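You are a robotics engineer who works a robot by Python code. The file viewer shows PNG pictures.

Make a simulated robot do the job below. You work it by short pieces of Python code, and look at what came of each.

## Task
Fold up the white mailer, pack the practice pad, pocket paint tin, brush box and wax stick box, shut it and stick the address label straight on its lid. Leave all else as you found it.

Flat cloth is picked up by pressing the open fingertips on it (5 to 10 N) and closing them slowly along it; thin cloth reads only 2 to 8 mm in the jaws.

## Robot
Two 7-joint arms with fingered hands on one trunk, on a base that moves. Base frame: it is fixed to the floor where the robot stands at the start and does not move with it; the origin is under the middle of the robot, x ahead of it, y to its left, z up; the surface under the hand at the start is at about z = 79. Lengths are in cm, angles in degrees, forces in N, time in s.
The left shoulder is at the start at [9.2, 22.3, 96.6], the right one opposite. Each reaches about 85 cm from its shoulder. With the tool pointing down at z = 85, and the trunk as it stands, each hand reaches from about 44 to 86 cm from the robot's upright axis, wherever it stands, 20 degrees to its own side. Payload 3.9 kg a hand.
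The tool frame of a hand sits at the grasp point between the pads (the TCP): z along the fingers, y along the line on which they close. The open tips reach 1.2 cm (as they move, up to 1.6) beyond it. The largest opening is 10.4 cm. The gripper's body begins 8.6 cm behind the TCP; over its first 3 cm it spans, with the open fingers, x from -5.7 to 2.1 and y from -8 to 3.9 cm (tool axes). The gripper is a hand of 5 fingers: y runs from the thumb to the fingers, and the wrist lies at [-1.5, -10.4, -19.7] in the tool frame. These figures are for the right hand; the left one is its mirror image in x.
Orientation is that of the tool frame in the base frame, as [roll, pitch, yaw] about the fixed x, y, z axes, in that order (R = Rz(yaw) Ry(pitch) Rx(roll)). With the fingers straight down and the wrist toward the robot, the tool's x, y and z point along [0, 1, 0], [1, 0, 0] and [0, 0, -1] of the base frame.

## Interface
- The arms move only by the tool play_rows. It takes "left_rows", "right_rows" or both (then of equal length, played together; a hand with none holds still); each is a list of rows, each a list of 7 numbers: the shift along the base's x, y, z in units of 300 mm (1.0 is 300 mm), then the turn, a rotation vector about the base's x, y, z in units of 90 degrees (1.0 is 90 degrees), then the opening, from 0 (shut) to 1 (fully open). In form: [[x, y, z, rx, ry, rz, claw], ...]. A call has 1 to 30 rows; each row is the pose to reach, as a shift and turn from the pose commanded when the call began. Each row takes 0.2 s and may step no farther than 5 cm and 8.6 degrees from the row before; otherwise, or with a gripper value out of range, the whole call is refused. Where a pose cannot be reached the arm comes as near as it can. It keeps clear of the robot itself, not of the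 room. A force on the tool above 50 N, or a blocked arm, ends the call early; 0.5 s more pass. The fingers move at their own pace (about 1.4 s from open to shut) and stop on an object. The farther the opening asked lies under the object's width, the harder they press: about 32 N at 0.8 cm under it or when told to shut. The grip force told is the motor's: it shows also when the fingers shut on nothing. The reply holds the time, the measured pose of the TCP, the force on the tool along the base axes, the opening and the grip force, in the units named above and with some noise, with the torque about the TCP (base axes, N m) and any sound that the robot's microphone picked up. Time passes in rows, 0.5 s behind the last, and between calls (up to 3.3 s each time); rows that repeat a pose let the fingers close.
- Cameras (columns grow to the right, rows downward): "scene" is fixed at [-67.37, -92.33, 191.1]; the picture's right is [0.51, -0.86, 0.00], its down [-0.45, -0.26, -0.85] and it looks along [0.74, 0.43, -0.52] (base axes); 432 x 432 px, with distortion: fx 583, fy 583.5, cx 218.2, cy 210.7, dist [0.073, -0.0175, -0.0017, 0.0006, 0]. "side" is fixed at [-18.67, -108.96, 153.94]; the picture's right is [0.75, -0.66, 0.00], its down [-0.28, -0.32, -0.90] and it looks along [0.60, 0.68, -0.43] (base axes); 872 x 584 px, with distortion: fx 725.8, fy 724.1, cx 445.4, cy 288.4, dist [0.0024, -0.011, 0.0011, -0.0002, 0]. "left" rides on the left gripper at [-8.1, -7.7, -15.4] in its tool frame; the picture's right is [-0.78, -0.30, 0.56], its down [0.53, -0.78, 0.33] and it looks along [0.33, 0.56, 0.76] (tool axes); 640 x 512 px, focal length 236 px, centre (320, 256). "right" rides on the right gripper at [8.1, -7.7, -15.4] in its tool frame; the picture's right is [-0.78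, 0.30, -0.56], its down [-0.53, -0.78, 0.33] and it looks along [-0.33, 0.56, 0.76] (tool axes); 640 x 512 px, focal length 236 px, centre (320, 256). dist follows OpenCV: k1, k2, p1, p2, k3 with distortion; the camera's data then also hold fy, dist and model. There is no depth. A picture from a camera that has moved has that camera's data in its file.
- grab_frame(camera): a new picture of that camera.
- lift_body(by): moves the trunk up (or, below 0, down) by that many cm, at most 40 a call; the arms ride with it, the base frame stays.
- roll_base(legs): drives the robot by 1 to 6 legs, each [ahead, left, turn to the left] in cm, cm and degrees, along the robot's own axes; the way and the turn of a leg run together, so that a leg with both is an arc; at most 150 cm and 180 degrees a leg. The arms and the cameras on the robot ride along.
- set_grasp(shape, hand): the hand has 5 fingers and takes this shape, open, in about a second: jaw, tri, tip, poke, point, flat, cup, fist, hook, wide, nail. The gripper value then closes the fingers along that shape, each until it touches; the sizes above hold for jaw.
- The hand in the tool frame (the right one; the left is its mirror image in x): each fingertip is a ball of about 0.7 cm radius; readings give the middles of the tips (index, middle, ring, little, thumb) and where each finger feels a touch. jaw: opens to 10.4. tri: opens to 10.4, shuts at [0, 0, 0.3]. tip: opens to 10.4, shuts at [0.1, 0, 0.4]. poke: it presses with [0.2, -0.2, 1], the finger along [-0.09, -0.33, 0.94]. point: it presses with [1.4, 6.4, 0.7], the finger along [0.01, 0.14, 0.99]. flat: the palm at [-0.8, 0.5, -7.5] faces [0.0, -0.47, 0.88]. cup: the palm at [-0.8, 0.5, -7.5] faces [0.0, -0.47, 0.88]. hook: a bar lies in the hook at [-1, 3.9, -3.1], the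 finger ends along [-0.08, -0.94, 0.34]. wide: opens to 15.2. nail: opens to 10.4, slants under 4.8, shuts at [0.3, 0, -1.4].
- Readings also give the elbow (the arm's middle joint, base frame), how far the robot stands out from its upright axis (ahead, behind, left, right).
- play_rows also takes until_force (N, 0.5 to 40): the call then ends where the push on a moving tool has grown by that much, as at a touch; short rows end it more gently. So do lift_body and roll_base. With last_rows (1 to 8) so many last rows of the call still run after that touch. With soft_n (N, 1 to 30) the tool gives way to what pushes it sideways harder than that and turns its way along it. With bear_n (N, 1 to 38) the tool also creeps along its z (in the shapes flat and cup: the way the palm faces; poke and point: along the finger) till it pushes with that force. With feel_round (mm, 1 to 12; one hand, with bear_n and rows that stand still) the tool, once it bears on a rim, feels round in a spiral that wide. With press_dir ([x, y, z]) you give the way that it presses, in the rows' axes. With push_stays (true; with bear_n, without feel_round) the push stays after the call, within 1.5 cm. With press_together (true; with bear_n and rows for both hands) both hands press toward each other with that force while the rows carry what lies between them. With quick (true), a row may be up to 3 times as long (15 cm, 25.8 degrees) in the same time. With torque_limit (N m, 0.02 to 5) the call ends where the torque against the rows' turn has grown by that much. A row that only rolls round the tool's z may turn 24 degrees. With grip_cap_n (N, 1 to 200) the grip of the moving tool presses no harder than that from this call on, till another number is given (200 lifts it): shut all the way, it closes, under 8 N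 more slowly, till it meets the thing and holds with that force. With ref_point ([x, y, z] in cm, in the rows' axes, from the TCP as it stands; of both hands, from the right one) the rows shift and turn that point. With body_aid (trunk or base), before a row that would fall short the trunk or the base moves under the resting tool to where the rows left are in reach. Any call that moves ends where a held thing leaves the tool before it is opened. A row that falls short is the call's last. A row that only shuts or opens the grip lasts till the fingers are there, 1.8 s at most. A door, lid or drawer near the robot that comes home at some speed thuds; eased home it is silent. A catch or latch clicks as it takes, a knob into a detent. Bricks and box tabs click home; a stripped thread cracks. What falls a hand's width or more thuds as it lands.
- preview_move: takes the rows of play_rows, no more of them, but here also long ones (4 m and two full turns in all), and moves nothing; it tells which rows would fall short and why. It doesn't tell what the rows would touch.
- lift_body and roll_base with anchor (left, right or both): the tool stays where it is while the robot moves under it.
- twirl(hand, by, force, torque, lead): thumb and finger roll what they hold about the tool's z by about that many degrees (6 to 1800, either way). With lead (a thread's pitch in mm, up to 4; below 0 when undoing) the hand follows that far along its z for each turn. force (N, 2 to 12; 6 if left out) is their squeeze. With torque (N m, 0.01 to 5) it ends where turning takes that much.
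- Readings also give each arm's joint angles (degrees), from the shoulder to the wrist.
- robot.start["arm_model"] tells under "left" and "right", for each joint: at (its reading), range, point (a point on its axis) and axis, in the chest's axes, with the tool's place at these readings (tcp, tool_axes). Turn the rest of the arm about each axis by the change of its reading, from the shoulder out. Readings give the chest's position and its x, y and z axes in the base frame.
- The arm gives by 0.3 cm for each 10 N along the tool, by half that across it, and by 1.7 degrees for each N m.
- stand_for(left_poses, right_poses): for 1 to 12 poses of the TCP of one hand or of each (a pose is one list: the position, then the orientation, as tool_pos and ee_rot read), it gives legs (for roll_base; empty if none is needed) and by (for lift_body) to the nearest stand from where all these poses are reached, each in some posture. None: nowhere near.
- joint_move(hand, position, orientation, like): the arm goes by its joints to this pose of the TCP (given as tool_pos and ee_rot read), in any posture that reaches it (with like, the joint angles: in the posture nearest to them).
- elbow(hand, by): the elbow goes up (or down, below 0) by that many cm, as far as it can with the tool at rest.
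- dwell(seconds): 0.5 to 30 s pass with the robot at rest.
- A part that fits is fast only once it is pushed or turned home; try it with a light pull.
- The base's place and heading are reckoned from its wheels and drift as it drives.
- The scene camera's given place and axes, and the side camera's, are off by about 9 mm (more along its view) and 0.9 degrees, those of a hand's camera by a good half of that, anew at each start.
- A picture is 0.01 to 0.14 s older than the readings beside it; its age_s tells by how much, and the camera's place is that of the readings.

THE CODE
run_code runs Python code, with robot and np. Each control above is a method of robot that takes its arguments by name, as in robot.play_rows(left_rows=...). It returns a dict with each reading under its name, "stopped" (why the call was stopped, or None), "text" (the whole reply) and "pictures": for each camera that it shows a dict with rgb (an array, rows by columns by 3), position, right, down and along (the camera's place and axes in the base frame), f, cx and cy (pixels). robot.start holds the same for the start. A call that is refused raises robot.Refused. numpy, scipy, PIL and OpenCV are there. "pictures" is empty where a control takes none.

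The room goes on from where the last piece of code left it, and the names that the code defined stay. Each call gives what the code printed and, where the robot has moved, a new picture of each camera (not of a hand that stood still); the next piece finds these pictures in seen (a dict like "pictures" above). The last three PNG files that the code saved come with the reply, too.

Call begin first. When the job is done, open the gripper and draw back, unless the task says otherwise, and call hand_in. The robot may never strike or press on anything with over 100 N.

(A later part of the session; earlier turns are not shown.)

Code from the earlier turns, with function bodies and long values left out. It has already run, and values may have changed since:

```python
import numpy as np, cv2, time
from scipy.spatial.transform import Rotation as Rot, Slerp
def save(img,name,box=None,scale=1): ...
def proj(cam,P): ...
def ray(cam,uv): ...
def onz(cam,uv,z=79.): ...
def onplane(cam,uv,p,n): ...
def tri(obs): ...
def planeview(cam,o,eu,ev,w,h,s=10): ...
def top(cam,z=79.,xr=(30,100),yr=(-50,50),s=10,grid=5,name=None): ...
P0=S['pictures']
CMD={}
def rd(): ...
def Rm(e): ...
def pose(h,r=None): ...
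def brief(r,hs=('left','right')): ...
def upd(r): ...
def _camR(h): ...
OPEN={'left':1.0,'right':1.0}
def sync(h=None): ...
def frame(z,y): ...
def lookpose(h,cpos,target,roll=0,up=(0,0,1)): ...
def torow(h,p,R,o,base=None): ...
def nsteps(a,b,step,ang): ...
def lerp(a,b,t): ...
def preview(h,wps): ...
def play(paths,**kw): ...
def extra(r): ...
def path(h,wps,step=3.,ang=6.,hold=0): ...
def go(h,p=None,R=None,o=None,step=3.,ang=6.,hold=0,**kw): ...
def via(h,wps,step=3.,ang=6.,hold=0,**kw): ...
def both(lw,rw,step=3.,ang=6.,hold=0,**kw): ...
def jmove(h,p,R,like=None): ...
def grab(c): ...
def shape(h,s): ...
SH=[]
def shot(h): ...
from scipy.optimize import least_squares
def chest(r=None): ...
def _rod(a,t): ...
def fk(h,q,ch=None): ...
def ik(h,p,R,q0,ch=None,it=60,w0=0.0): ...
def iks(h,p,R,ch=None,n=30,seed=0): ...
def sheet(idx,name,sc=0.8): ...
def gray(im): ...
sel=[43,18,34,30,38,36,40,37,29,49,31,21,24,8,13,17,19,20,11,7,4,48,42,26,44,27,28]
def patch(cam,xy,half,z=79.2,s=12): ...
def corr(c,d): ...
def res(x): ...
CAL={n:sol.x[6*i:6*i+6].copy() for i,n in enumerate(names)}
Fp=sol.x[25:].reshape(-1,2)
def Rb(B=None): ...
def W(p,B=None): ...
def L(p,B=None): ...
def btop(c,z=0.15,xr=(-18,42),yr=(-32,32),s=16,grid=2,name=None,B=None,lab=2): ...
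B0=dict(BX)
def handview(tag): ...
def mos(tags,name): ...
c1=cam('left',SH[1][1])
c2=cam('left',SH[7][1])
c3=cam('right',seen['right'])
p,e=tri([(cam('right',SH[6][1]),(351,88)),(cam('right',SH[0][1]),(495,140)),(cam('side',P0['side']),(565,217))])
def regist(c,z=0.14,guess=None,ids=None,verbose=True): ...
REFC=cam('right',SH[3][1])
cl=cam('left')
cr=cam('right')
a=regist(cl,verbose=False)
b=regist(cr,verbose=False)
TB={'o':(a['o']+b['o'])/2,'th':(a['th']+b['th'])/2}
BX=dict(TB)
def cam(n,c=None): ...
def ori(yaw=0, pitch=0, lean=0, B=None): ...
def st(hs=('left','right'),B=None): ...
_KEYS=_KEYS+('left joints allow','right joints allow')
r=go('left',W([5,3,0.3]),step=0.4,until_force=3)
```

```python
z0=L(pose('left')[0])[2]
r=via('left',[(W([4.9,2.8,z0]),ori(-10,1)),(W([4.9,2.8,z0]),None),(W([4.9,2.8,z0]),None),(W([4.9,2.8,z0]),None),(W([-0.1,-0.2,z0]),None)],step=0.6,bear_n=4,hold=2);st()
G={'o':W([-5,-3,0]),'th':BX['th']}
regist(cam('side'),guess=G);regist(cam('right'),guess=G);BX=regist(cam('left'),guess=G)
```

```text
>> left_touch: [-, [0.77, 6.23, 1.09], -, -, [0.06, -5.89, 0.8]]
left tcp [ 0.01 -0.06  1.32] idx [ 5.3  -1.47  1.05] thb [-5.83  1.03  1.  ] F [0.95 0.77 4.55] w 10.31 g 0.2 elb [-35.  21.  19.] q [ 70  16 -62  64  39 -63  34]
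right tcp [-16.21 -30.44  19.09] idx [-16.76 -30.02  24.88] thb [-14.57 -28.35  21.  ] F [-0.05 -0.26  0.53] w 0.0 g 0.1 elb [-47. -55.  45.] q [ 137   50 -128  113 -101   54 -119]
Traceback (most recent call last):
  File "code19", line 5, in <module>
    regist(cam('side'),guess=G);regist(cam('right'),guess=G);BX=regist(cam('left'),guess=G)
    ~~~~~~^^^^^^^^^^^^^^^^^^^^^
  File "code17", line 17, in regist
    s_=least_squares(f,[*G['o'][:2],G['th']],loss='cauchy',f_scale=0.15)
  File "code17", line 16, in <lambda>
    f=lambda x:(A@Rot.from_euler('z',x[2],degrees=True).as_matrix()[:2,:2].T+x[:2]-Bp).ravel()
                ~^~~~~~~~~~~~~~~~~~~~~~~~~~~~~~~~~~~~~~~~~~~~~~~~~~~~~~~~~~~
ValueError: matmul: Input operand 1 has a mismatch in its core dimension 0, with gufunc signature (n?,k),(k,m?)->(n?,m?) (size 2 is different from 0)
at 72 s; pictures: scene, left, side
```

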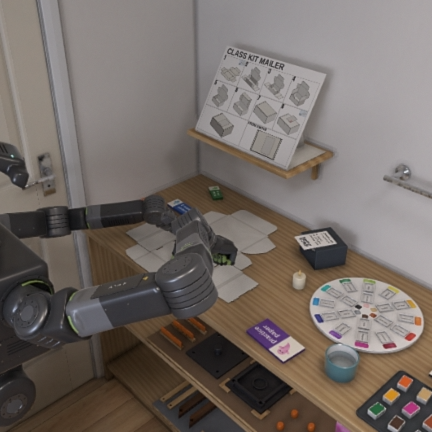

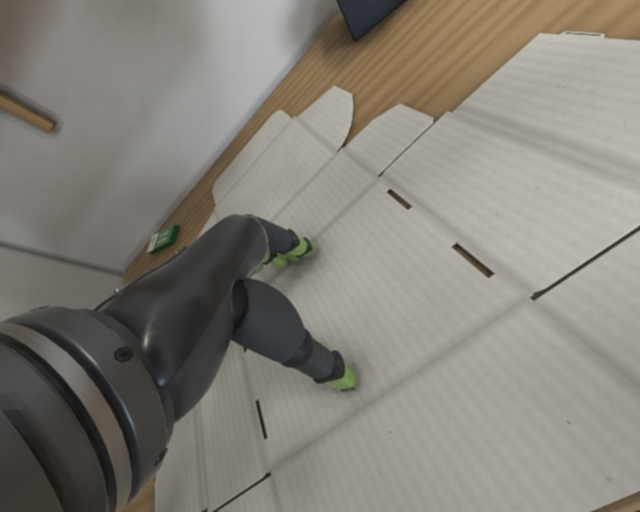

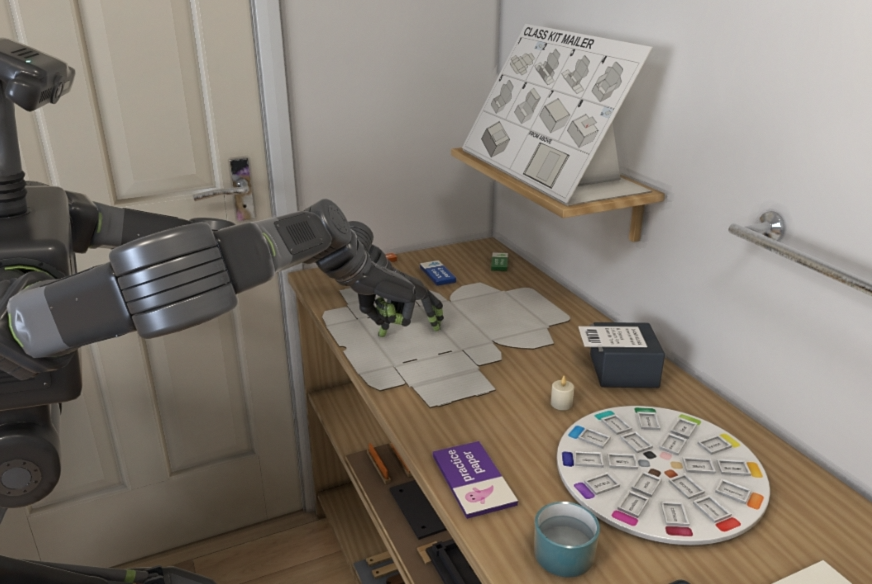

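```python
def regist(c,z=0.14,guess=None,ids=None,verbose=True,sr=2.0):
    G=guess or BX;A=[];Bp=[]
    for j,i in enumerate(sel):
        if ids is not None and i not in ids: continue
        fl=L([*Fp[j],79.14],B0)
        def pt(cam_,Bf,half): return cv2.GaussianBlur(gray(btop(cam_,z,(fl[0]-half,fl[0]+half),(fl[1]-half,fl[1]+half),12,0,B=Bf)),(0,0),1.2)
        T=pt(REFC,B0,1.5);I=pt(c,G,1.5+sr)
        m=cv2.matchTemplate(I,T,cv2.TM_CCOEFF_NORMED);_,mx,_,l=cv2.minMaxLoc(m)
        if mx<0.85 or min(l)==0 or max(l)==m.shape[0]-1:continue
        A.append(fl[:2]);Bp.append(W([fl[0]-(l[1]/12-sr),fl[1]-(l[0]/12-sr),0],G)[:2])
    if len(A)<3: print('regist failed',len(A));return G
    A=np.array(A);Bp=np.array(Bp)
    f=lambda x:(A@Rot.from_euler('z',x[2],degrees=True).as_matrix()[:2,:2].T+x[:2]-Bp).ravel()
    s_=least_squares(f,[*G['o'][:2],G['th']],loss='soft_l1',f_scale=0.15);s_=least_squares(f,s_.x,loss='cauchy',f_scale=0.15)
    Bn={'o':np.array([*s_.x[:2],G['o'][2]]),'th':s_.x[2]}
    if verbose:print(len(A),'pts; in table frame',L(Bn['o'],TB)[:2],round(Bn['th']-TB['th'],2),'res',np.median(np.abs(s_.fun)).round(2))
    return Bn
BX=regist(cam('left'))
r=via('left',[(W([0,0,3]),None),(W([8,2,3]),ori(-10,8))],step=2)
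r=go('left',W([8,2,1]),step=0.4,until_force=2);st(['left'])
p=pose('left')[0];d=Rb(TB).apply([-2,-1.2,0])
r=via('left',[(p,None)]*4+[(p+d,None)],step=0.4,bear_n=3);st(['left'])
G=regist(cam('left'),sr=3)
```

```text
17 pts; in table frame [-0.51 -0.19] 0.15 res 0.04
  >> left_touch: [-, -, -, -, [-0.01, -6.08, 0.73]]
  >> stopped in row 4 (left hand): the force on the tool changed by as much as was asked; the commanded pose now lies on the row's line, as far along as the tool got
left tcp [7.9  2.   1.87] idx [13.18  0.55  2.17] thb [1.98 3.08 1.02] F [-0.71  0.62  0.3 ] w 9.62 g 0.0 elb [-33.  17.  21.] q [ 75   9 -58  40  41 -49  21]
STOPPED: stopped in row 4 (left hand): the force on the tool changed by as much as was asked; the commanded pose now lies on the row's line, as far along as the tool got
  >> left_touch: [-, -, -, -, [-0.63, -6.14, 0.91]]
left tcp [5.95 0.82 1.99] idx [11.27 -0.8   2.37] thb [0.6  1.61 1.07] F [-0.22  0.04  3.5 ] w 9.24 g 0.0 elb [-34.  19.  20.] q [ 73  11 -59  50  38 -52  26]
13 pts; in table frame [-0.66 -0.11] 0.16 res 0.05
at 78 s; pictures: scene, left, side
```

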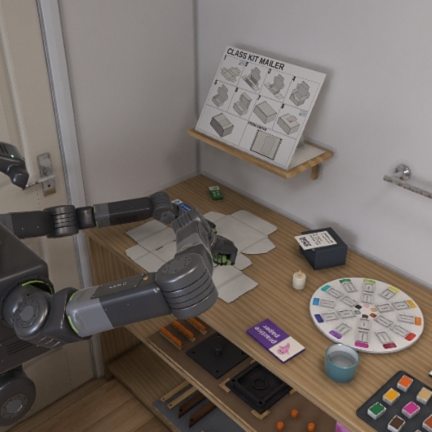

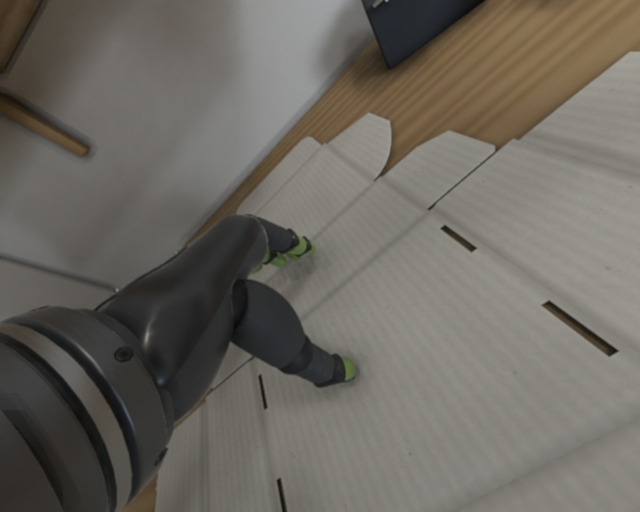

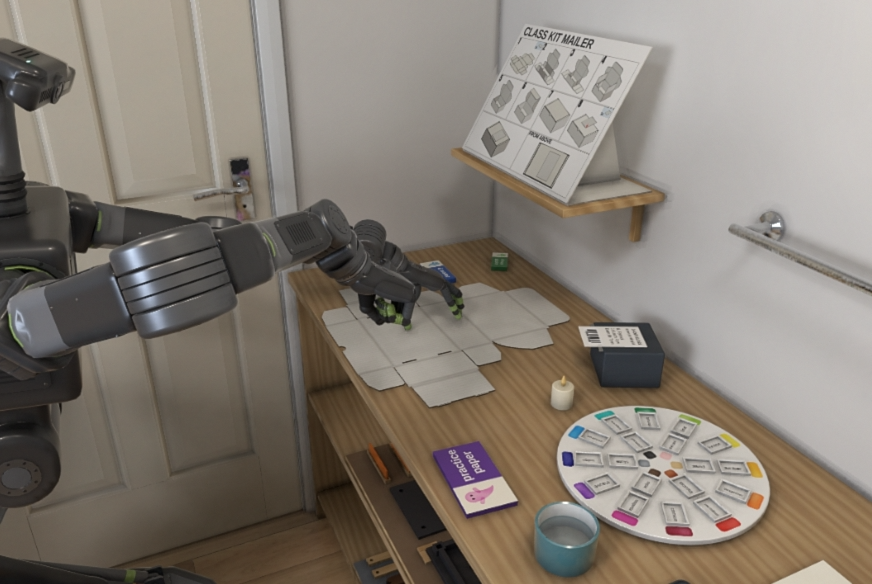

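```python
TIP={'point':np.array([1.38,6.5,-0.14]),'poke':np.array([0.26,0.51,0.45])}
def tipoff(h,i=0): return np.array(rd()[h+'_fingertips'][i],float)
def nom(h,s=None):
    t=TIP[s or rd()[h+'_shape']].copy()
    if h=='left':t[0]*=-1
    return t
def tp(h,q,R,B=None,off=None):
    """TCP pose that puts the index tip's middle at box point q"""
    return (W(q,B)-R.apply(nom(h) if off is None else off),R)
BX=G
r=go('left',CMD['left'][0]+[0,0,5]);shape('left','point');print(rd()['left_fingertips'])
R=ori(-10,14)
r=via('left',[tp('left',[3,0,2.5],R)],step=2)
r=via('left',[tp('left',[3,0,0.5],R)],step=0.3,until_force=2);st(['left'])
p=pose('left')[0];d=Rb(TB).apply([-2,-1.2,0])
r=via('left',[(p,None)]*4+[(p+d,None)],step=0.4,bear_n=3);st(['left']);print(rd()['left_fingertips'])
G=regist(cam('left'),sr=3)
```

```text
[[-1.42, 6.45, -0.02], [0.99, -0.78, -5.24], [2.48, -1.1, -5.67], [3.72, -0.97, -6.36], [-1.74, 3.46, -2.79]]
  >> left_touch: [[-1.38, 6.09, 0.59], -, -, -, -]
  >> stopped in row 7 (left hand): the force on the tool changed by as much as was asked; the commanded pose now lies on the row's line, as far along as the tool got
left tcp [-2.92  2.41 -0.69] idx [ 2.87 -0.09  0.85] thb [-0.94  0.36  2.6 ] F [-0.13 -0.25  0.8 ] w 0.0 g 0.1 elb [-40.  27.  14.] q [ 57  27 -59  86  21 -57  46]
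STOPPED: stopped in row 7 (left hand): the force on the tool changed by as much as was asked; the commanded pose now lies on the row's line, as far along as the tool got
  >> left_touch: [[-1.41, 6.22, 0.4], -, -, -, -]
left tcp [-4.66  1.26 -0.97] idx [ 1.05 -1.1   0.79] thb [-2.71 -0.78  2.34] F [2.67 0.5  4.  ] w 0.0 g 0.0 elb [-41.  28.  12.] q [ 55  27 -59  90  18 -59  48]
[[-1.34, 6.29, -0.16], [1.03, -0.73, -5.7], [2.48, -0.94, -6.15], [3.72, -1.05, -6.58], [-1.67, 3.05, -2.62]]
14 pts; in table frame [-1.34 -0.44] 0.19 res 0.09
at 89 s; pictures: scene, left, side
```

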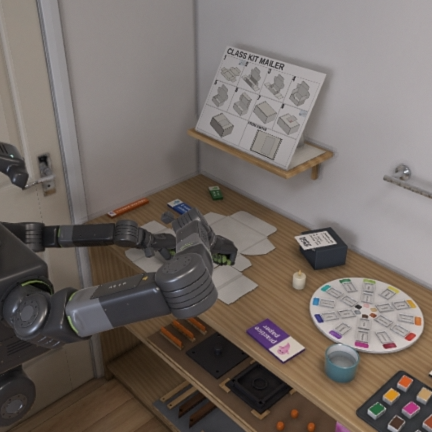

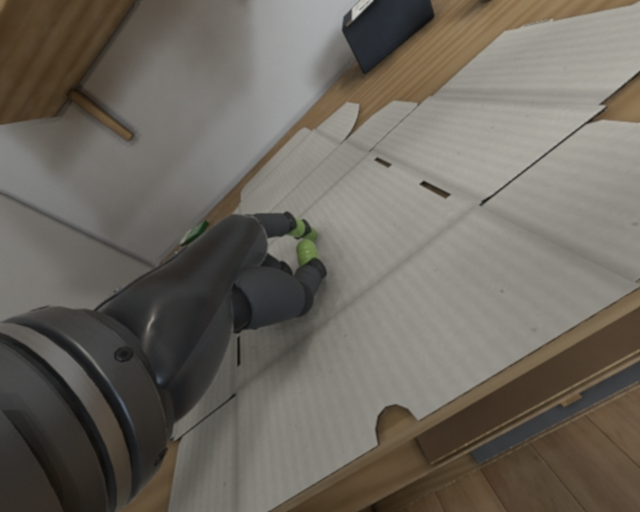

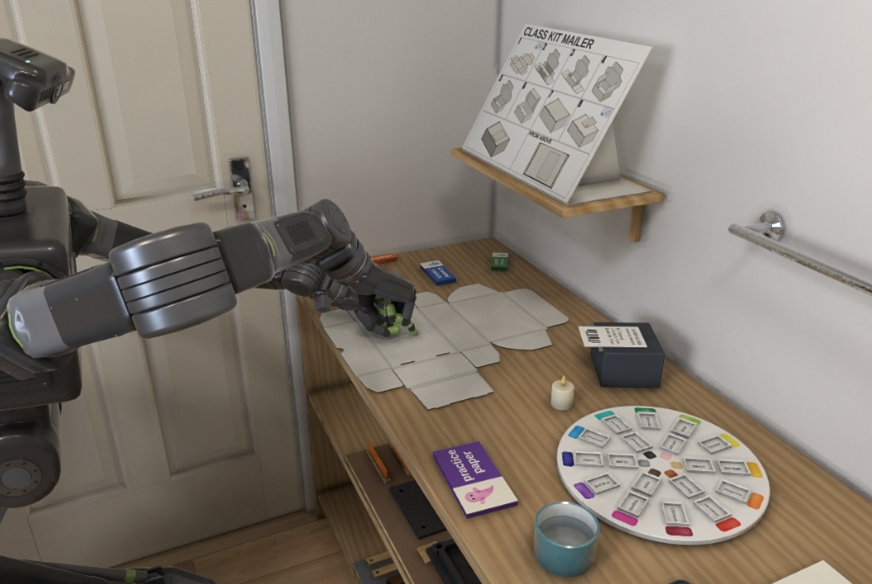

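```python
BX=G
r=go('left',CMD['left'][0]+[0,0,8])
r=upd(robot.elbow(hand='left',by=10));extra(r);sync('left')
shape('right','point')
R=ori(0,0)
r=both([tp('left',[9,21.5,6],R),tp('left',[9,21.5,2],R)],[tp('right',[9,-21.5,8],R),tp('right',[9,-21.5,2],R)],step=3,ang=6,hold=1);st()
```

```text
left tcp [ 2.63 22.75  2.01] idx [ 8.93 21.4   1.95] thb [ 5.67 21.08  4.63] F [ 0.21 -0.35  0.9 ] w 0.0 g 0.0 elb [-38.  33.  26.] q [ 85  39 -87  61  67 -48  29]
right tcp [  2.53 -22.88   1.78] idx [  8.78 -21.44   1.83] thb [  5.61 -21.1    4.45] F [ 0.48  0.14 -1.1 ] w 9.58 g 0.0 elb [-32. -41.  34.] q [ 102   20 -123   63 -104   40 -121]
at 96 s; pictures: scene, right, left, side
```

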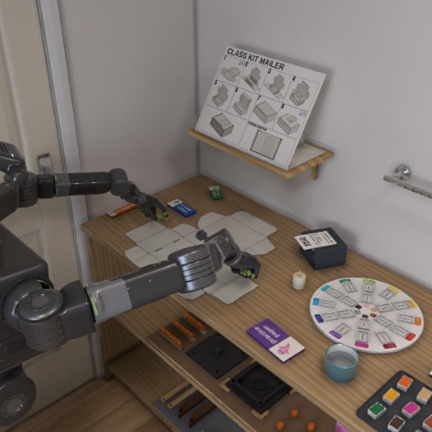

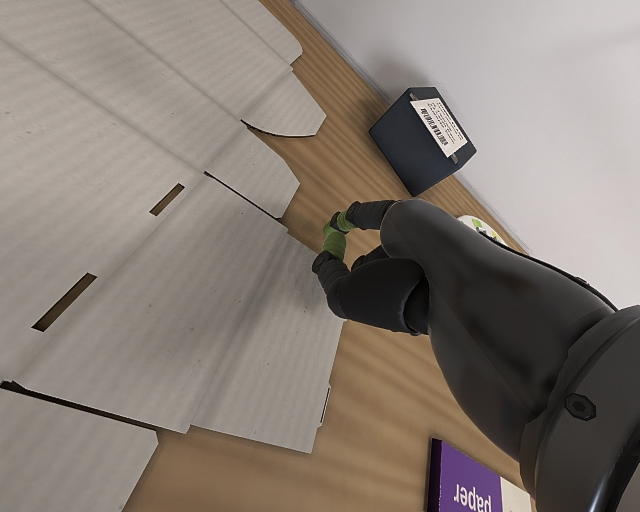

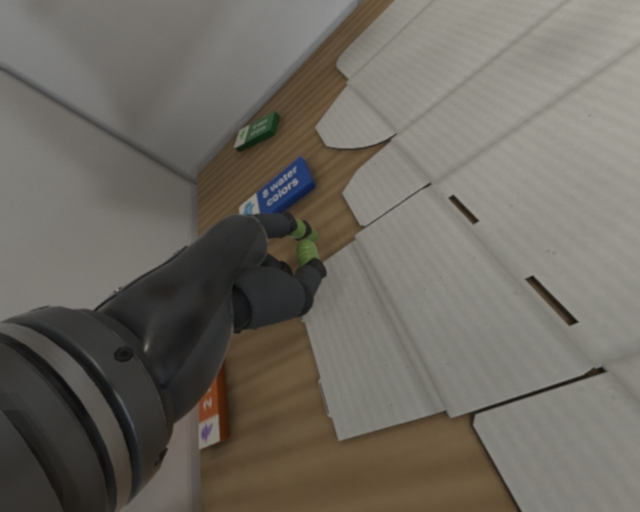

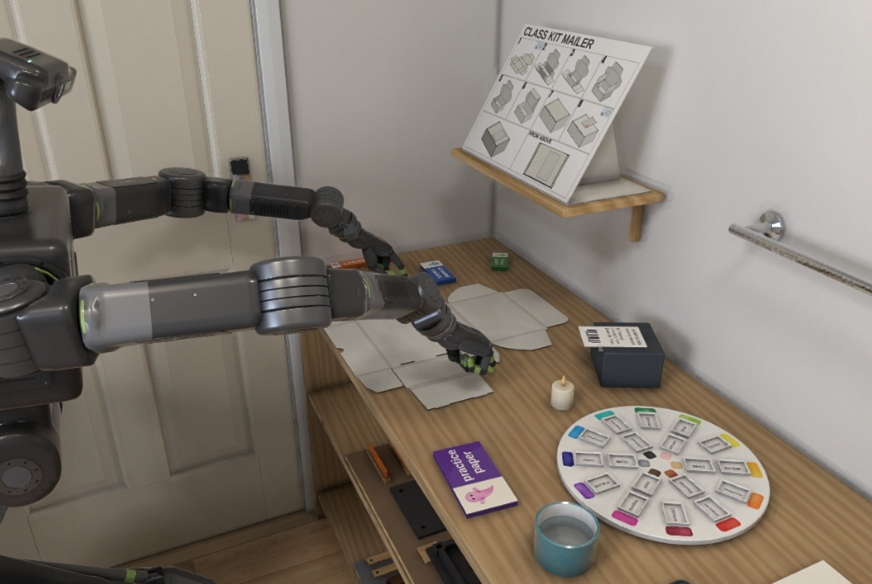

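```python
r=upd(robot.elbow(hand='left',by=-7));extra(r);st(['left'])
for h,sg in (('left',1),('right',-1)):
    r=via(h,[tp(h,[9,21.5*sg,0.2],R)],step=0.25,until_force=2);st([h])
```

```text
left tcp [ 2.55 22.8   1.91] idx [ 8.85 21.44  1.85] thb [ 5.59 21.12  4.53] F [ 0.35  0.21 -0.1 ] w 0.0 g 0.1 elb [-39.  31.  20.] q [ 69  35 -53  61  49 -61  19]
  >> left_touch: [[-1.39, 6.37, 0.55], -, -, -, -]
  >> stopped in row 8 (left hand): the force on the tool changed by as much as was asked; the commanded pose now lies on the row's line, as far along as the tool got
left tcp [ 2.53 22.79  0.54] idx [ 8.84 21.44  0.51] thb [ 5.57 21.11  3.17] F [-1.35  0.32  2.5 ] w 0.0 g 0.0 elb [-39.  31.  19.] q [ 68  34 -53  60  49 -59  19]
STOPPED: stopped in row 8 (left hand): the force on the tool changed by as much as was asked; the commanded pose now lies on the row's line, as far along as the tool got
  >> left_touch: [[-1.38, 6.25, 0.61], -, -, -, -]
  >> right_touch: [[1.42, 6.22, 0.6], -, -, -, -]
  >> stopped in row 8 (right hand): the force on the tool changed by as much as was asked; the commanded pose now lies on the row's line, as far along as the tool got
right tcp [  2.55 -22.74   0.62] idx [  8.79 -21.28   0.69] thb [  5.61 -20.96   3.3 ] F [0.3  0.72 2.2 ] w 0.01 g 0.0 elb [-33. -40.  33.] q [ 100   19 -123   62 -105   39 -120]
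STOPPED: stopped in row 8 (right hand): the force on the tool changed by as much as was asked; the commanded pose now lies on the row's line, as far along as the tool got
at 102 s; pictures: scene, right, left, side
```

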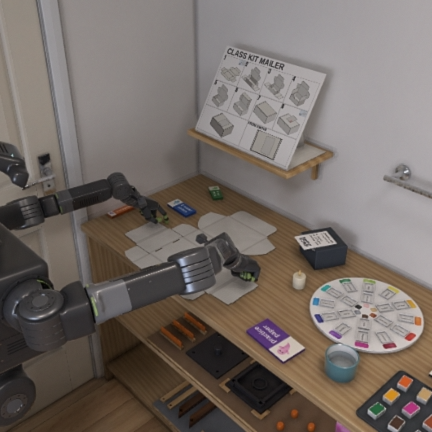

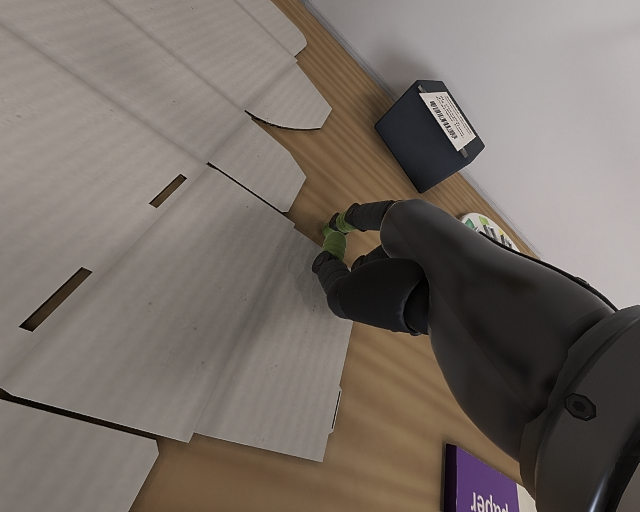

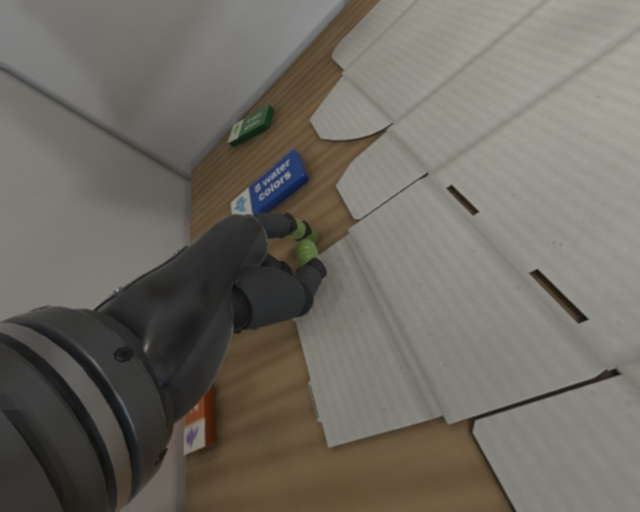

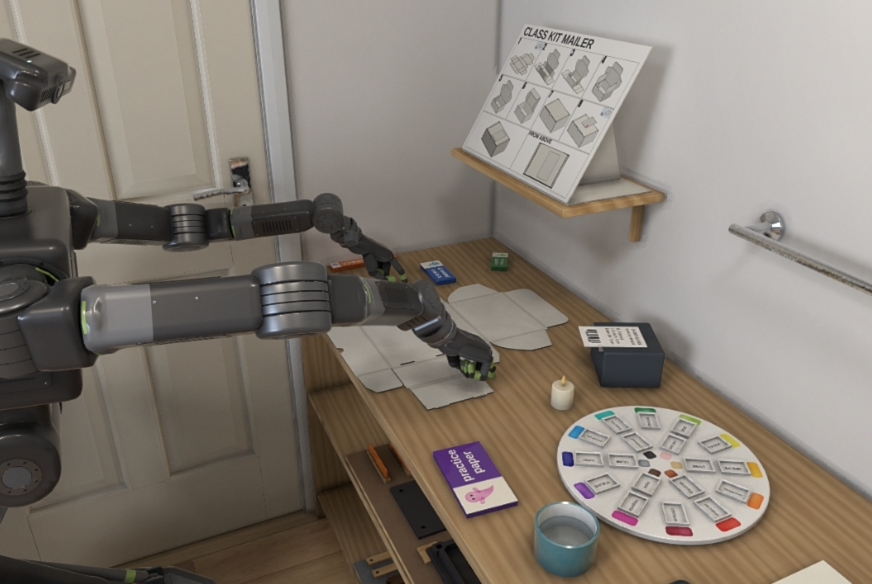

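```python
def rel(h,d,B=None): return CMD[h][0]+Rb(B).apply(d)
r=both([(rel('left',[-5.2,-1.5,0]),)],[(rel('right',[-5.2,-1.5,0]),)],step=0.4,hold=2);st()
G={'o':W([-3.5,-0.5,0]),'th':BX['th']}
G1=regist(cam('left'),guess=G,sr=3);G2=regist(cam('right'),guess=G,sr=3);G3=regist(cam('side'),guess=G,sr=3)
```

```text
>> left_touch: [[-1.37, 6.14, 0.55], -, -, -, -]
  >> right_touch: [[1.42, 6.14, 0.47], -, -, -, -]
left tcp [-2.69 21.28  0.66] idx [ 3.51 19.91  0.66] thb [ 0.36 19.61  3.29] F [0.86 0.1  1.38] w 9.62 g 0.1 elb [-42.  34.  18.] q [ 61  42 -52  78  45 -64  30]
right tcp [ -2.61 -24.34   0.59] idx [  3.59 -22.91   0.62] thb [  0.45 -22.57   3.28] F [0.47 0.1  1.2 ] w 0.01 g 0.1 elb [-35. -45.  34.] q [ 102   28 -122   80 -119   43 -108]
14 pts; in table frame [-4.93 -1.37] -0.0 res 0.03
8 pts; in table frame [-5.08 -1.53] -0.07 res 0.05
12 pts; in table frame [-4.93 -1.38] -0.14 res 0.05
at 105 s; pictures: scene, right, left, side
```

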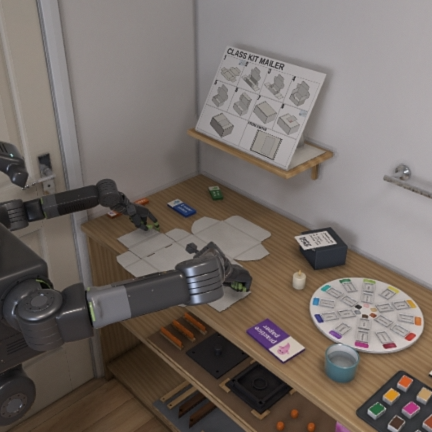

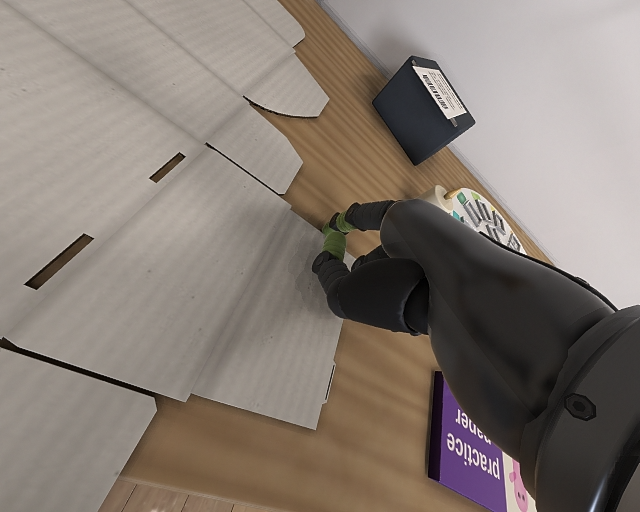

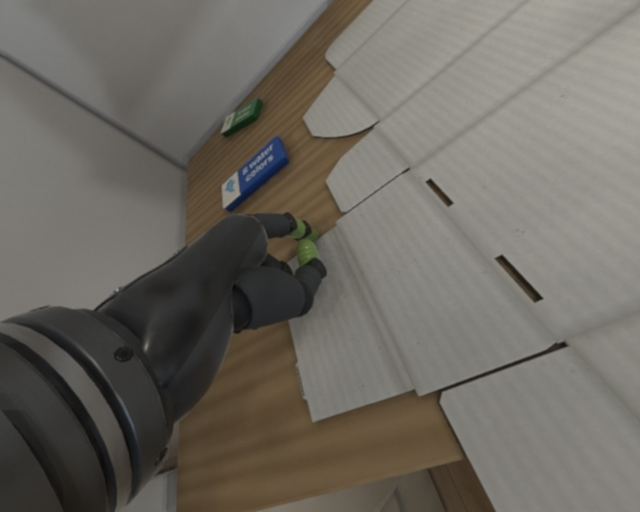

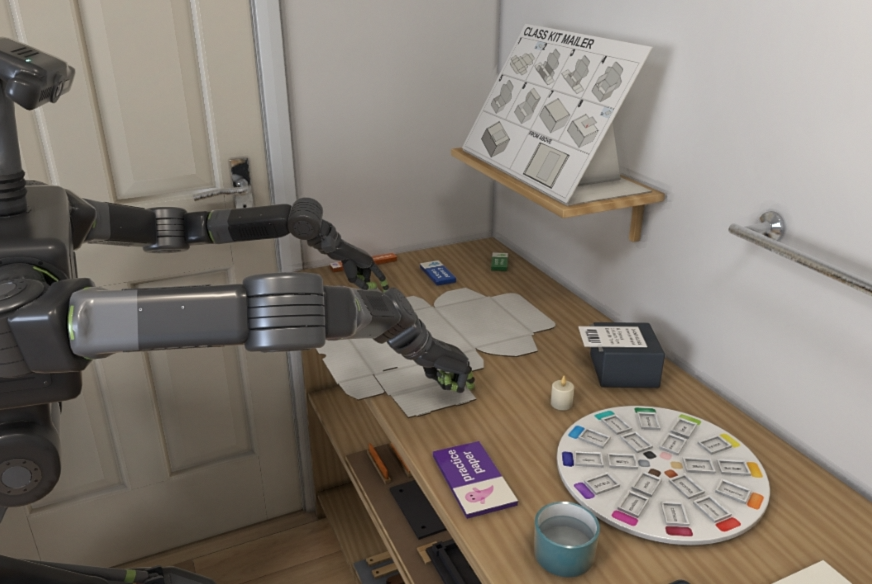

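```python
def avg(*Bs): return {'o':np.mean([b['o'] for b in Bs],0),'th':np.mean([b['th'] for b in Bs])}
BX=avg(G1,G2)
r=both([(rel('left',[0.5,0,1]),),(rel('left',[2,-8,7]),)],[(rel('right',[0.5,0,1]),),(rel('right',[-4,0,9]),)],step=2)
shape('left','poke')
Rl=ori(-35,0)
r=via('left',[tp('left',[2.5,3,3],Rl)],hold=1);st(['left'])
Rr=ori(30,45)
wp=[tp('right',[-14,-14,10],ori(20,20)),tp('right',[-18,-6,4],Rr),tp('right',[-18,-5,-2],Rr),tp('right',[-13,-4,-2],Rr),tp('right',[-8,-4,5.5],Rr),tp('right',[-4.5,-4,5],ori(30,30))]
preview('right',wp)
q=rd()['right_joint angles']
for p,R in wp:
    q,e,P=ik('right',p,R,q);print(q.round(0),round(e,2),L(P[3],TB),L(P[5],TB))
```

```text
left tcp [2.24 3.64 3.49] idx [1.37 3.74 3.5 ] thb [2.01 1.83 7.43] F [-0.01  0.73 -0.1 ] w 0.0 g 0.0 elb [-36.  25.  19.] q [ 70  23 -56  69  59 -64   0]
right hand would fall short: row 1, 2, 3, 4, 5, 6 (row 1: joint 5 at its end (1 is at the shoulder); short by 0.6 cm and 1.0 degrees; another posture of the arm reaches the last pose; with body_aid the robot looks for a place from which the rows are in reach)
right fingertips at the last pose, as now bent (base frame): [[53.3, -8.1, 83.6], [45.2, -12.4, 85.1], [45.0, -13.9, 85.4], [45.0, -15.2, 85.8], [49.2, -8.6, 84.4]]
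[  75.   53.  -89.  138. -164.   68. -104.] 0.03 [-43.89 -55.8   23.87] [-39.26 -25.88  22.64]
[  -0.   25.  -29.  122. -164.   22. -172.] 3.03 [-65.38 -44.01   1.23] [-41.52 -26.02   6.28]
[   0.   25.  -34.  111. -164.   11. -172.] 3.61 [-65.16 -43.84   1.15] [-41.08 -25.48   0.15]
[   8.   21.  -35.  104. -164.   12. -172.] 2.97 [-61.01 -41.82   0.48] [-36.59 -23.87   0.1 ]
[  16.   18.  -32.  108. -164.   26. -172.] 1.82 [-56.5  -39.94   0.63] [-32.51 -22.8    7.6 ]
[  26.   13.  -31.  107. -164.   50. -172.] 0.54 [-51.35 -37.18   1.65] [-28.83 -20.76  13.56]
at 111 s; pictures: scene, right, left, side
```

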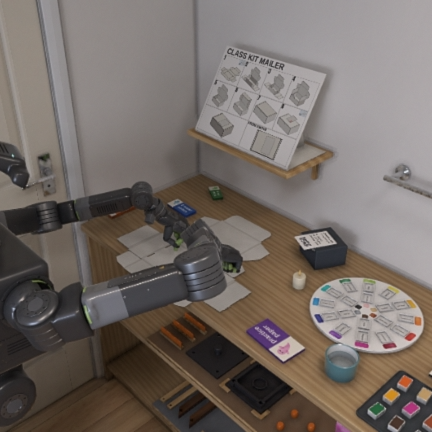

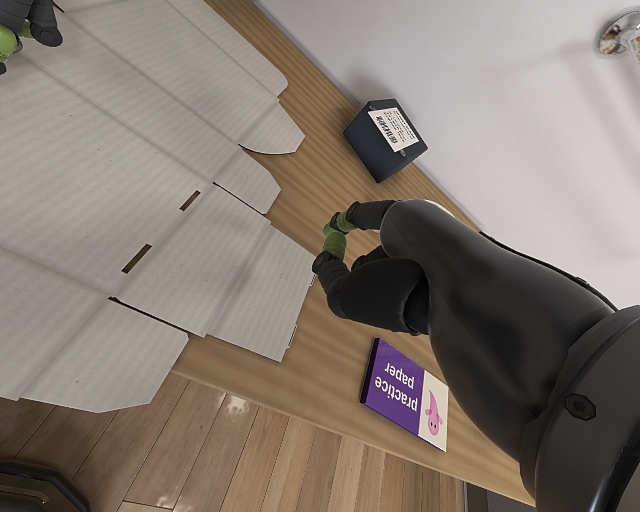

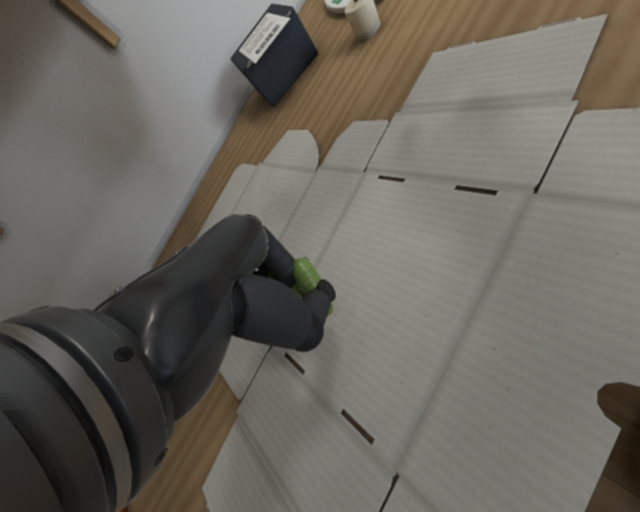

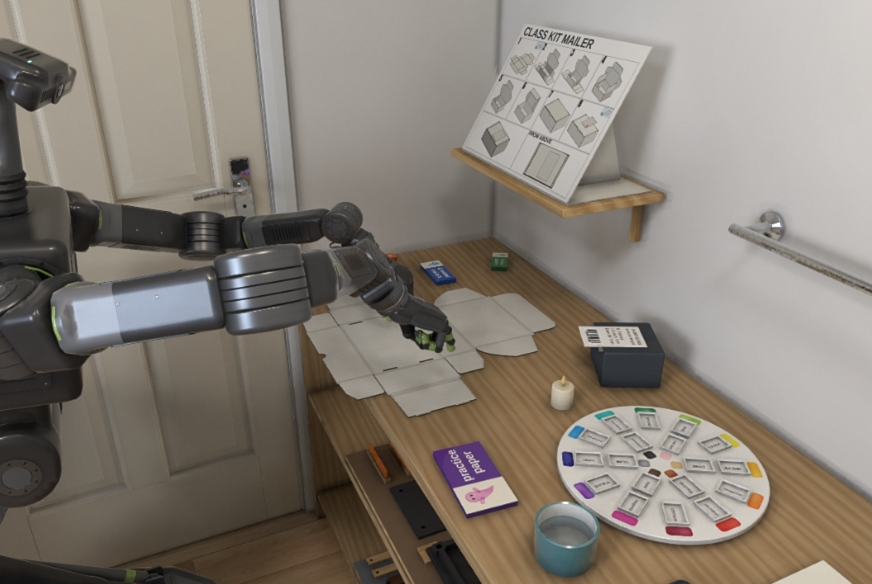

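```python
print(rd()['left_fingertips'])
for p,R in [CMD['right'],wp[0],wp[3]]:
    print()
    for m,q,el,wr in iks('right',p,R,n=20)[:8]: print(round(m),q.round(0),L(el,TB).round(0))
```

```text
[[-0.42, -0.77, -0.01], [0.89, -0.42, -4.69], [2.57, -0.73, -5.6], [3.78, -0.84, -6.09], [-1.62, 0.84, -3.94]]

39 [ 106.   38. -108.   94. -118.   59. -112.] [-37. -49.  36.]
32 [  79.   37.  -70.   94. -132.   78. -126.] [-38. -49.  24.]
28 [ 66.  31. -50.  94.  37. -87.  44.] [-38. -46.  18.]
26 [ 63.  29. -45.  94.  35. -89.  41.] [-38. -45.  17.]
24 [ 61.  27. -41.  94.  32. -91.  38.] [-38. -44.  16.]
24 [  69.   33.  -55.   94. -140.   85. -134.] [-38. -47.  20.]
22 [ 59.  24. -37.  94.  28. -93.  35.] [-39. -43.  14.]
16 [ 50.   7. -15.  94.   9. -99.  16.] [-40. -34.   9.]

6 [ 35.  40. -44. 138.  16. -78.  44.] [-50. -51.   9.]
6 [ 27.  32. -34. 138.  15. -80.  34.] [-52. -47.   6.]
6 [ 13.  -2. -11. 138.   7. -88.  -5.] [-58. -29.  -1.]
6 [ 13.   0. -12. 138.   8. -88.  -3.] [-58. -31.  -1.]
6 [ 11. -13.  -6. 138.   4. -89. -18.] [-59. -23.  -0.]
6 [ 21.  23. -26. 138.  13. -83.  23.] [-54. -43.   2.]
4 [-58. 143.  39. 138.   8. -60. 119.] [-39. -49.  42.]
1 [ 11. -22.  -1. 138.   1. -90. -27.] [-59. -19.   1.]

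39 [ 15.  27. -51. 105. -47. -24.  72.] [-58. -44.   2.]
37 [  3.  14. -32. 105.  -9. -14.  19.] [-64. -38.  -1.]
28 [  13.   25.  -48.  105.  136.   22. -112.] [-59. -44.   1.]
28 [ -2.   5. -23. 105.  25. -15. -24.] [-67. -33.  -1.]
23 [ -4.  -0. -18. 105.  37. -19. -41.] [-68. -30.  -1.]
21 [ -5.  -2. -17. 105.  41. -20. -46.] [-68. -29.  -1.]
17 [ -6.  -6. -13. 105.  46. -23. -54.] [-69. -27.  -1.]
16 [ -6.  -7. -13. 105.  47. -23. -56.] [-69. -27.  -1.]
at 111 s; pictures: none, as the robot has not moved
```

```python
r=both([(rel('left',[0,2,4]),)],[(W([-12,-32,20],TB),ori(0,15))],step=3)
shape('left','jaw');shape('left','poke');print(rd()['left_fingertips'])
p,R=CMD['right']
sols=[s_ for s_ in iks('right',p,R,n=20) if s_[1][5]<0 and abs(s_[1][4])<90]
print([ (round(m),q.round(0),L(el,TB).round(0)) for m,q,el,wr in sols[:3]])
r=jmove('right',p,R,like=sols[0][1]);st()
preview('right',wp)
```

```text
[[-0.17, 0.62, 0.41], [0.91, -0.46, -4.34], [2.52, -0.59, -5.08], [3.81, -0.9, -5.73], [-1.05, 0.2, -3.86]]
[(28, array([ 65.,  47., -41., 115.,  40., -87.,  46.]), array([-43., -54.,  21.])), (26, array([ 62.,  44., -36., 115.,  38., -89.,  43.]), array([-43., -53.,  19.])), (24, array([ 60.,  42., -32., 115.,  36., -91.,  40.]), array([-43., -52.,  18.]))]
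left tcp [2.15 5.51 7.48] idx [2.1  5.25 7.23] thb [ 1.55  5.14 11.58] F [0.12 0.98 0.  ] w 0.0 g 0.1 elb [-36.  26.  21.] q [ 73  26 -55  71  62 -68   0]
right tcp [ -7.02 -30.54  20.08] idx [ -1.03 -29.21  21.69] thb [ -4.73 -28.77  23.45] F [ 1.12 -0.91  0.  ] w 9.59 g 0.0 elb [-43. -54.  21.] q [ 66  48 -42 116  41 -87  46]
every row is in reach
right fingertips at the last pose, as now bent (base frame): [[53.4, -8.0, 83.7], [45.3, -12.3, 85.1], [45.1, -13.8, 85.5], [45.1, -15.1, 85.8], [49.3, -8.5, 84.4]]
at 121 s; pictures: scene, right, left, side
```

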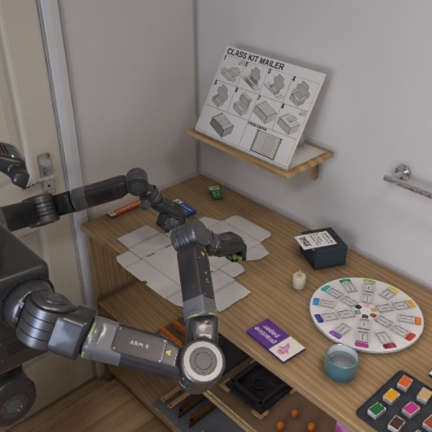

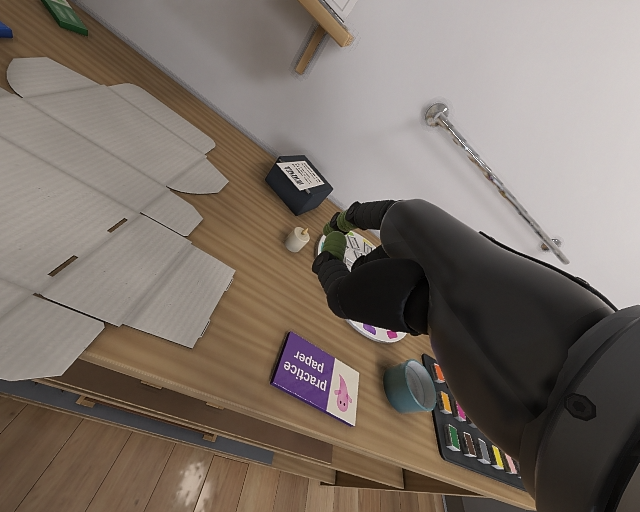

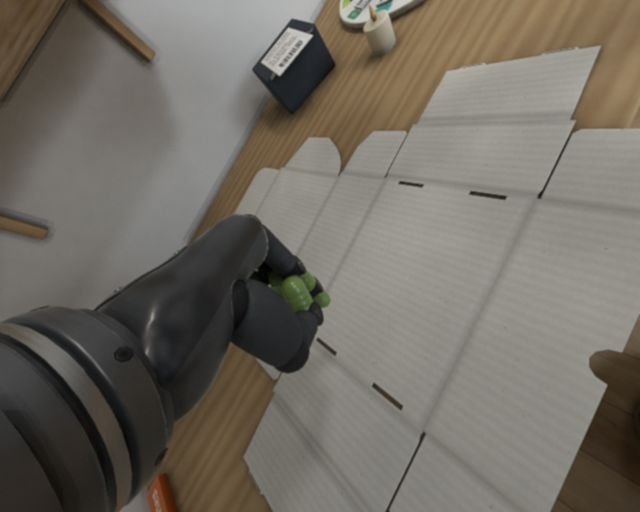

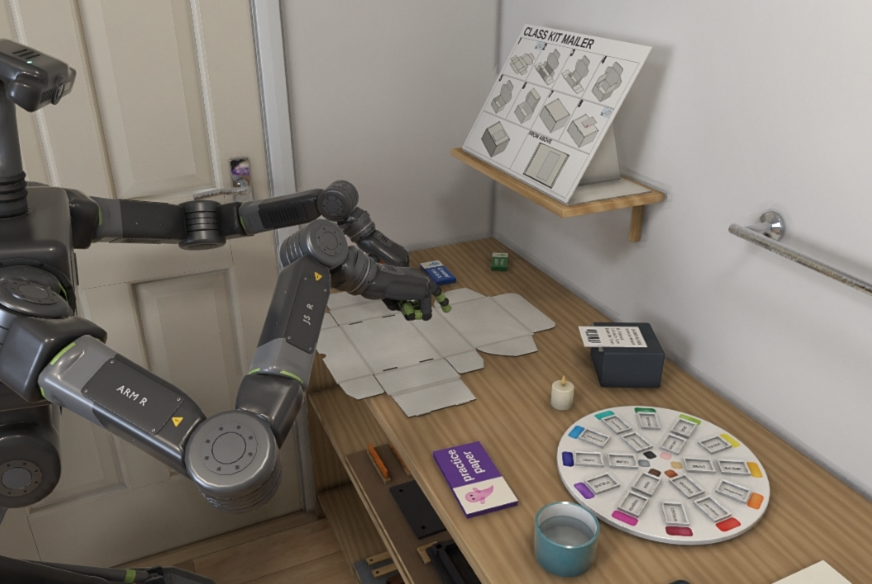

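```python
def hold_down(h,xy,R,n=5,z0=2.0):
    via(h,[tp(h,[*xy,z0],R,off=tipoff(h))],step=2)
    via(h,[tp(h,[*xy,0.2],R,off=tipoff(h))],step=0.3,until_force=2)
    p=pose(h)[0]
    r=play({h:[(p,R,OPEN[h])]*6},bear_n=n,push_stays=True,press_dir=[0,0,-1]) if False else play({h:[(CMD[h][0]-[0,0,0.03*(n-1.5)],R,OPEN[h])]*4})
    st([h])
hold_down('left',[2.5,3],Rl)
r=via('right',wp[:3],step=2.5,ang=6);st(['right'])
r=via('right',[wp[3]],step=1,hold=2);st()
```

```text
>> left_touch: [[-0.51, 0.27, 1.11], -, -, -, -]
  >> stopped in row 5 (left hand): the force on the tool changed by as much as was asked; the commanded pose now lies on the row's line, as far along as the tool got
  >> left_touch: [[-0.47, 0.29, 1.12], -, -, -, -]
left tcp [2.61 3.13 1.36] idx [2.49 3.04 1.07] thb [2.   2.77 5.46] F [0.46 0.16 2.38] w 0.0 g 0.0 elb [-36.  25.  18.] q [ 68  22 -57  66  58 -61  -1]
  >> left_touch: [[-0.53, 0.48, 1.02], -, -, -, -]
right tcp [-21.09  -8.63  -6.92] idx [-17.99  -5.28  -2.52] thb [-21.74  -6.95  -2.86] F [-0.16 -0.15 -0.7 ] w 9.59 g 0.0 elb [-61. -47.   3.] q [ 10  32 -54 112 -56 -27  79]
  >> left_touch: [[-0.44, 0.47, 1.14], -, -, -, -]
left tcp [2.61 3.26 1.42] idx [2.57 3.   1.12] thb [2.01 2.91 5.52] F [-1.03  0.5   3.05] w 0.0 g 0.1 elb [-36.  25.  18.] q [ 68  22 -57  66  58 -61  -1]
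right tcp [-16.16  -7.44  -6.87] idx [-13.05  -4.09  -2.48] thb [-16.8   -5.75  -2.81] F [ 0.02  0.08 -0.14] w 9.59 g 0.1 elb [-57. -45.   3.] q [ 17  29 -55 105 -50 -26  78]
at 131 s; pictures: scene, right, left, side
```

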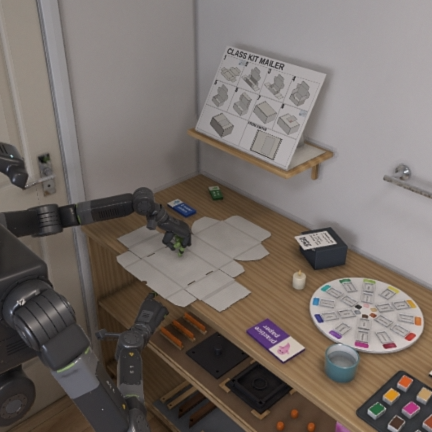

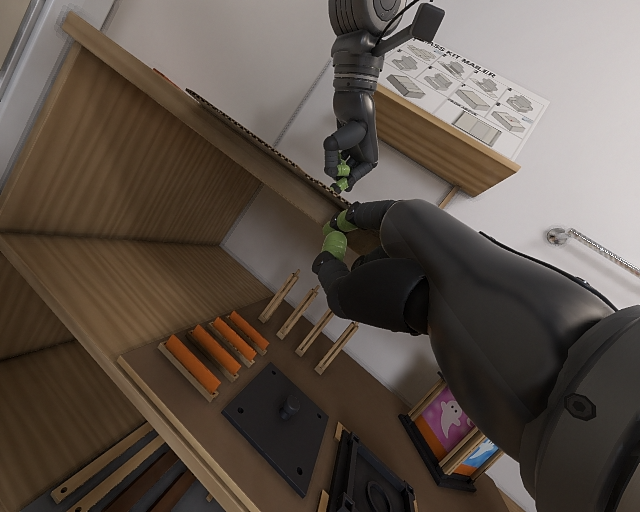

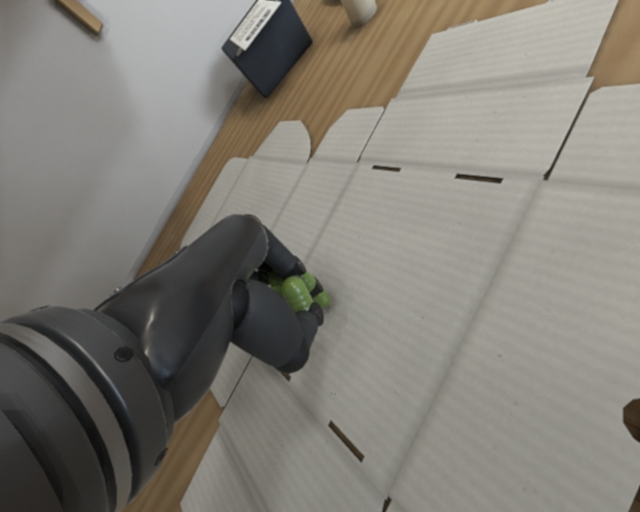

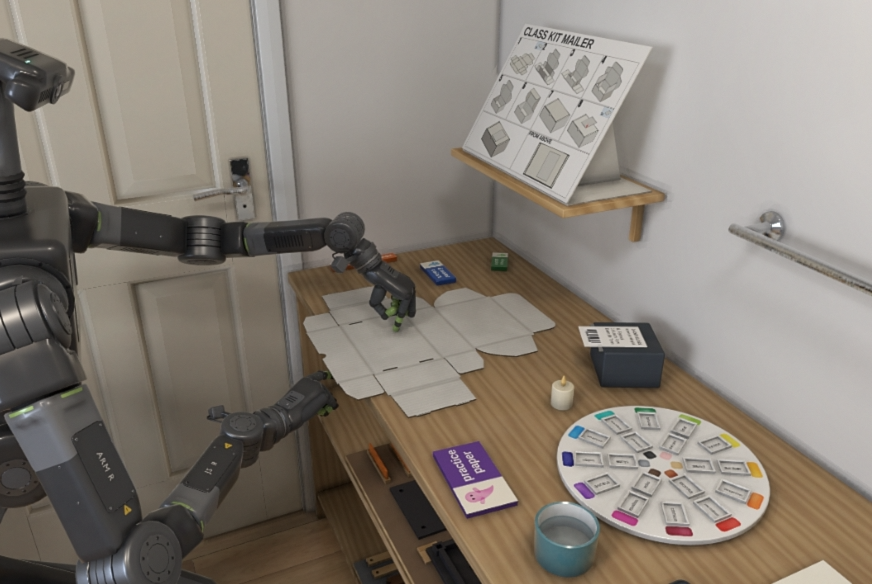

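```python
print(L(CMD['right'][0]),L(pose('right')[0]),(CMD['right'][1].inv()*pose('right')[1]).as_rotvec(degrees=True),rd()['right_fingertips'][0])
def fw(a,r=5.6,y=-4,off=0.95):
    a=np.radians(a);return [-7.2-r*np.cos(a)-off*np.sin(a),y,0.2+r*np.sin(a)-off*np.cos(a)]
for a0,a1 in ((0,15),(15,35),(35,60)):
    r=via('right',[tp('right',fw(a),Rr) for a in np.arange(a0,a1+1,5)],step=0.6,hold=4);st()
```

```text
[-16.2   -7.44  -6.7 ] [-16.16  -7.44  -6.87] [-0.   -0.17 -0.25] [1.32, 6.2, -0.02]
  >> left_touch: [[-0.49, 0.39, 1.1], -, -, -, -]
  >> right_touch: [[1.06, 6.51, -2.56], -, -, -, -]
left tcp [2.78 3.39 1.62] idx [2.74 3.12 1.32] thb [2.17 3.02 5.72] F [-0.25  0.69  6.68] w 0.0 g 0.1 elb [-36.  25.  18.] q [ 69  22 -56  66  58 -61  -1]
right tcp [-15.95  -7.38  -4.02] idx [-12.95  -4.01   0.4 ] thb [-16.61  -5.68   0.03] F [-1.07 -0.62 -1.97] w 9.59 g 0.0 elb [-55. -46.   4.] q [ 21  31 -57 110 -43 -30  73]
  >> left_touch: [[-0.55, 0.38, 1.1], -, -, -, -]
  >> right_touch: [[1.16, 6.35, -2.65], -, -, -, -]
left tcp [2.73 3.16 1.86] idx [2.7  2.89 1.56] thb [2.11 2.81 5.96] F [1.1  1.16 9.01] w 0.0 g 0.1 elb [-36.  25.  18.] q [ 69  22 -56  66  58 -61  -1]
right tcp [-15.53  -7.52  -2.15] idx [-12.41  -4.02   2.29] thb [-16.19  -5.82   1.9 ] F [-2.91 -0.59 -1.95] w 0.0 g 0.0 elb [-54. -47.   4.] q [ 24  32 -59 112 -38 -32  71]
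  >> left_touch: [[-0.49, 0.56, 1.13], -, -, -, -]
  >> right_touch: [[1.14, 6.63, -1.89], -, -, -, -]
left tcp [2.67 3.21 2.24] idx [2.63 2.94 1.94] thb [2.03 2.87 6.34] F [ 2.18  0.55 12.68] w 0.0 g 0.1 elb [-36.  24.  18.] q [ 69  22 -56  66  58 -61  -1]
right tcp [-14.16  -7.47  -0.24] idx [-11.11  -4.05   4.2 ] thb [-14.83  -5.77   3.81] F [-3.7  -0.25 -3.  ] w 9.58 g 0.1 elb [-52. -47.   5.] q [ 28  33 -59 113 -33 -34  69]
at 138 s; pictures: scene, right, left, side
```

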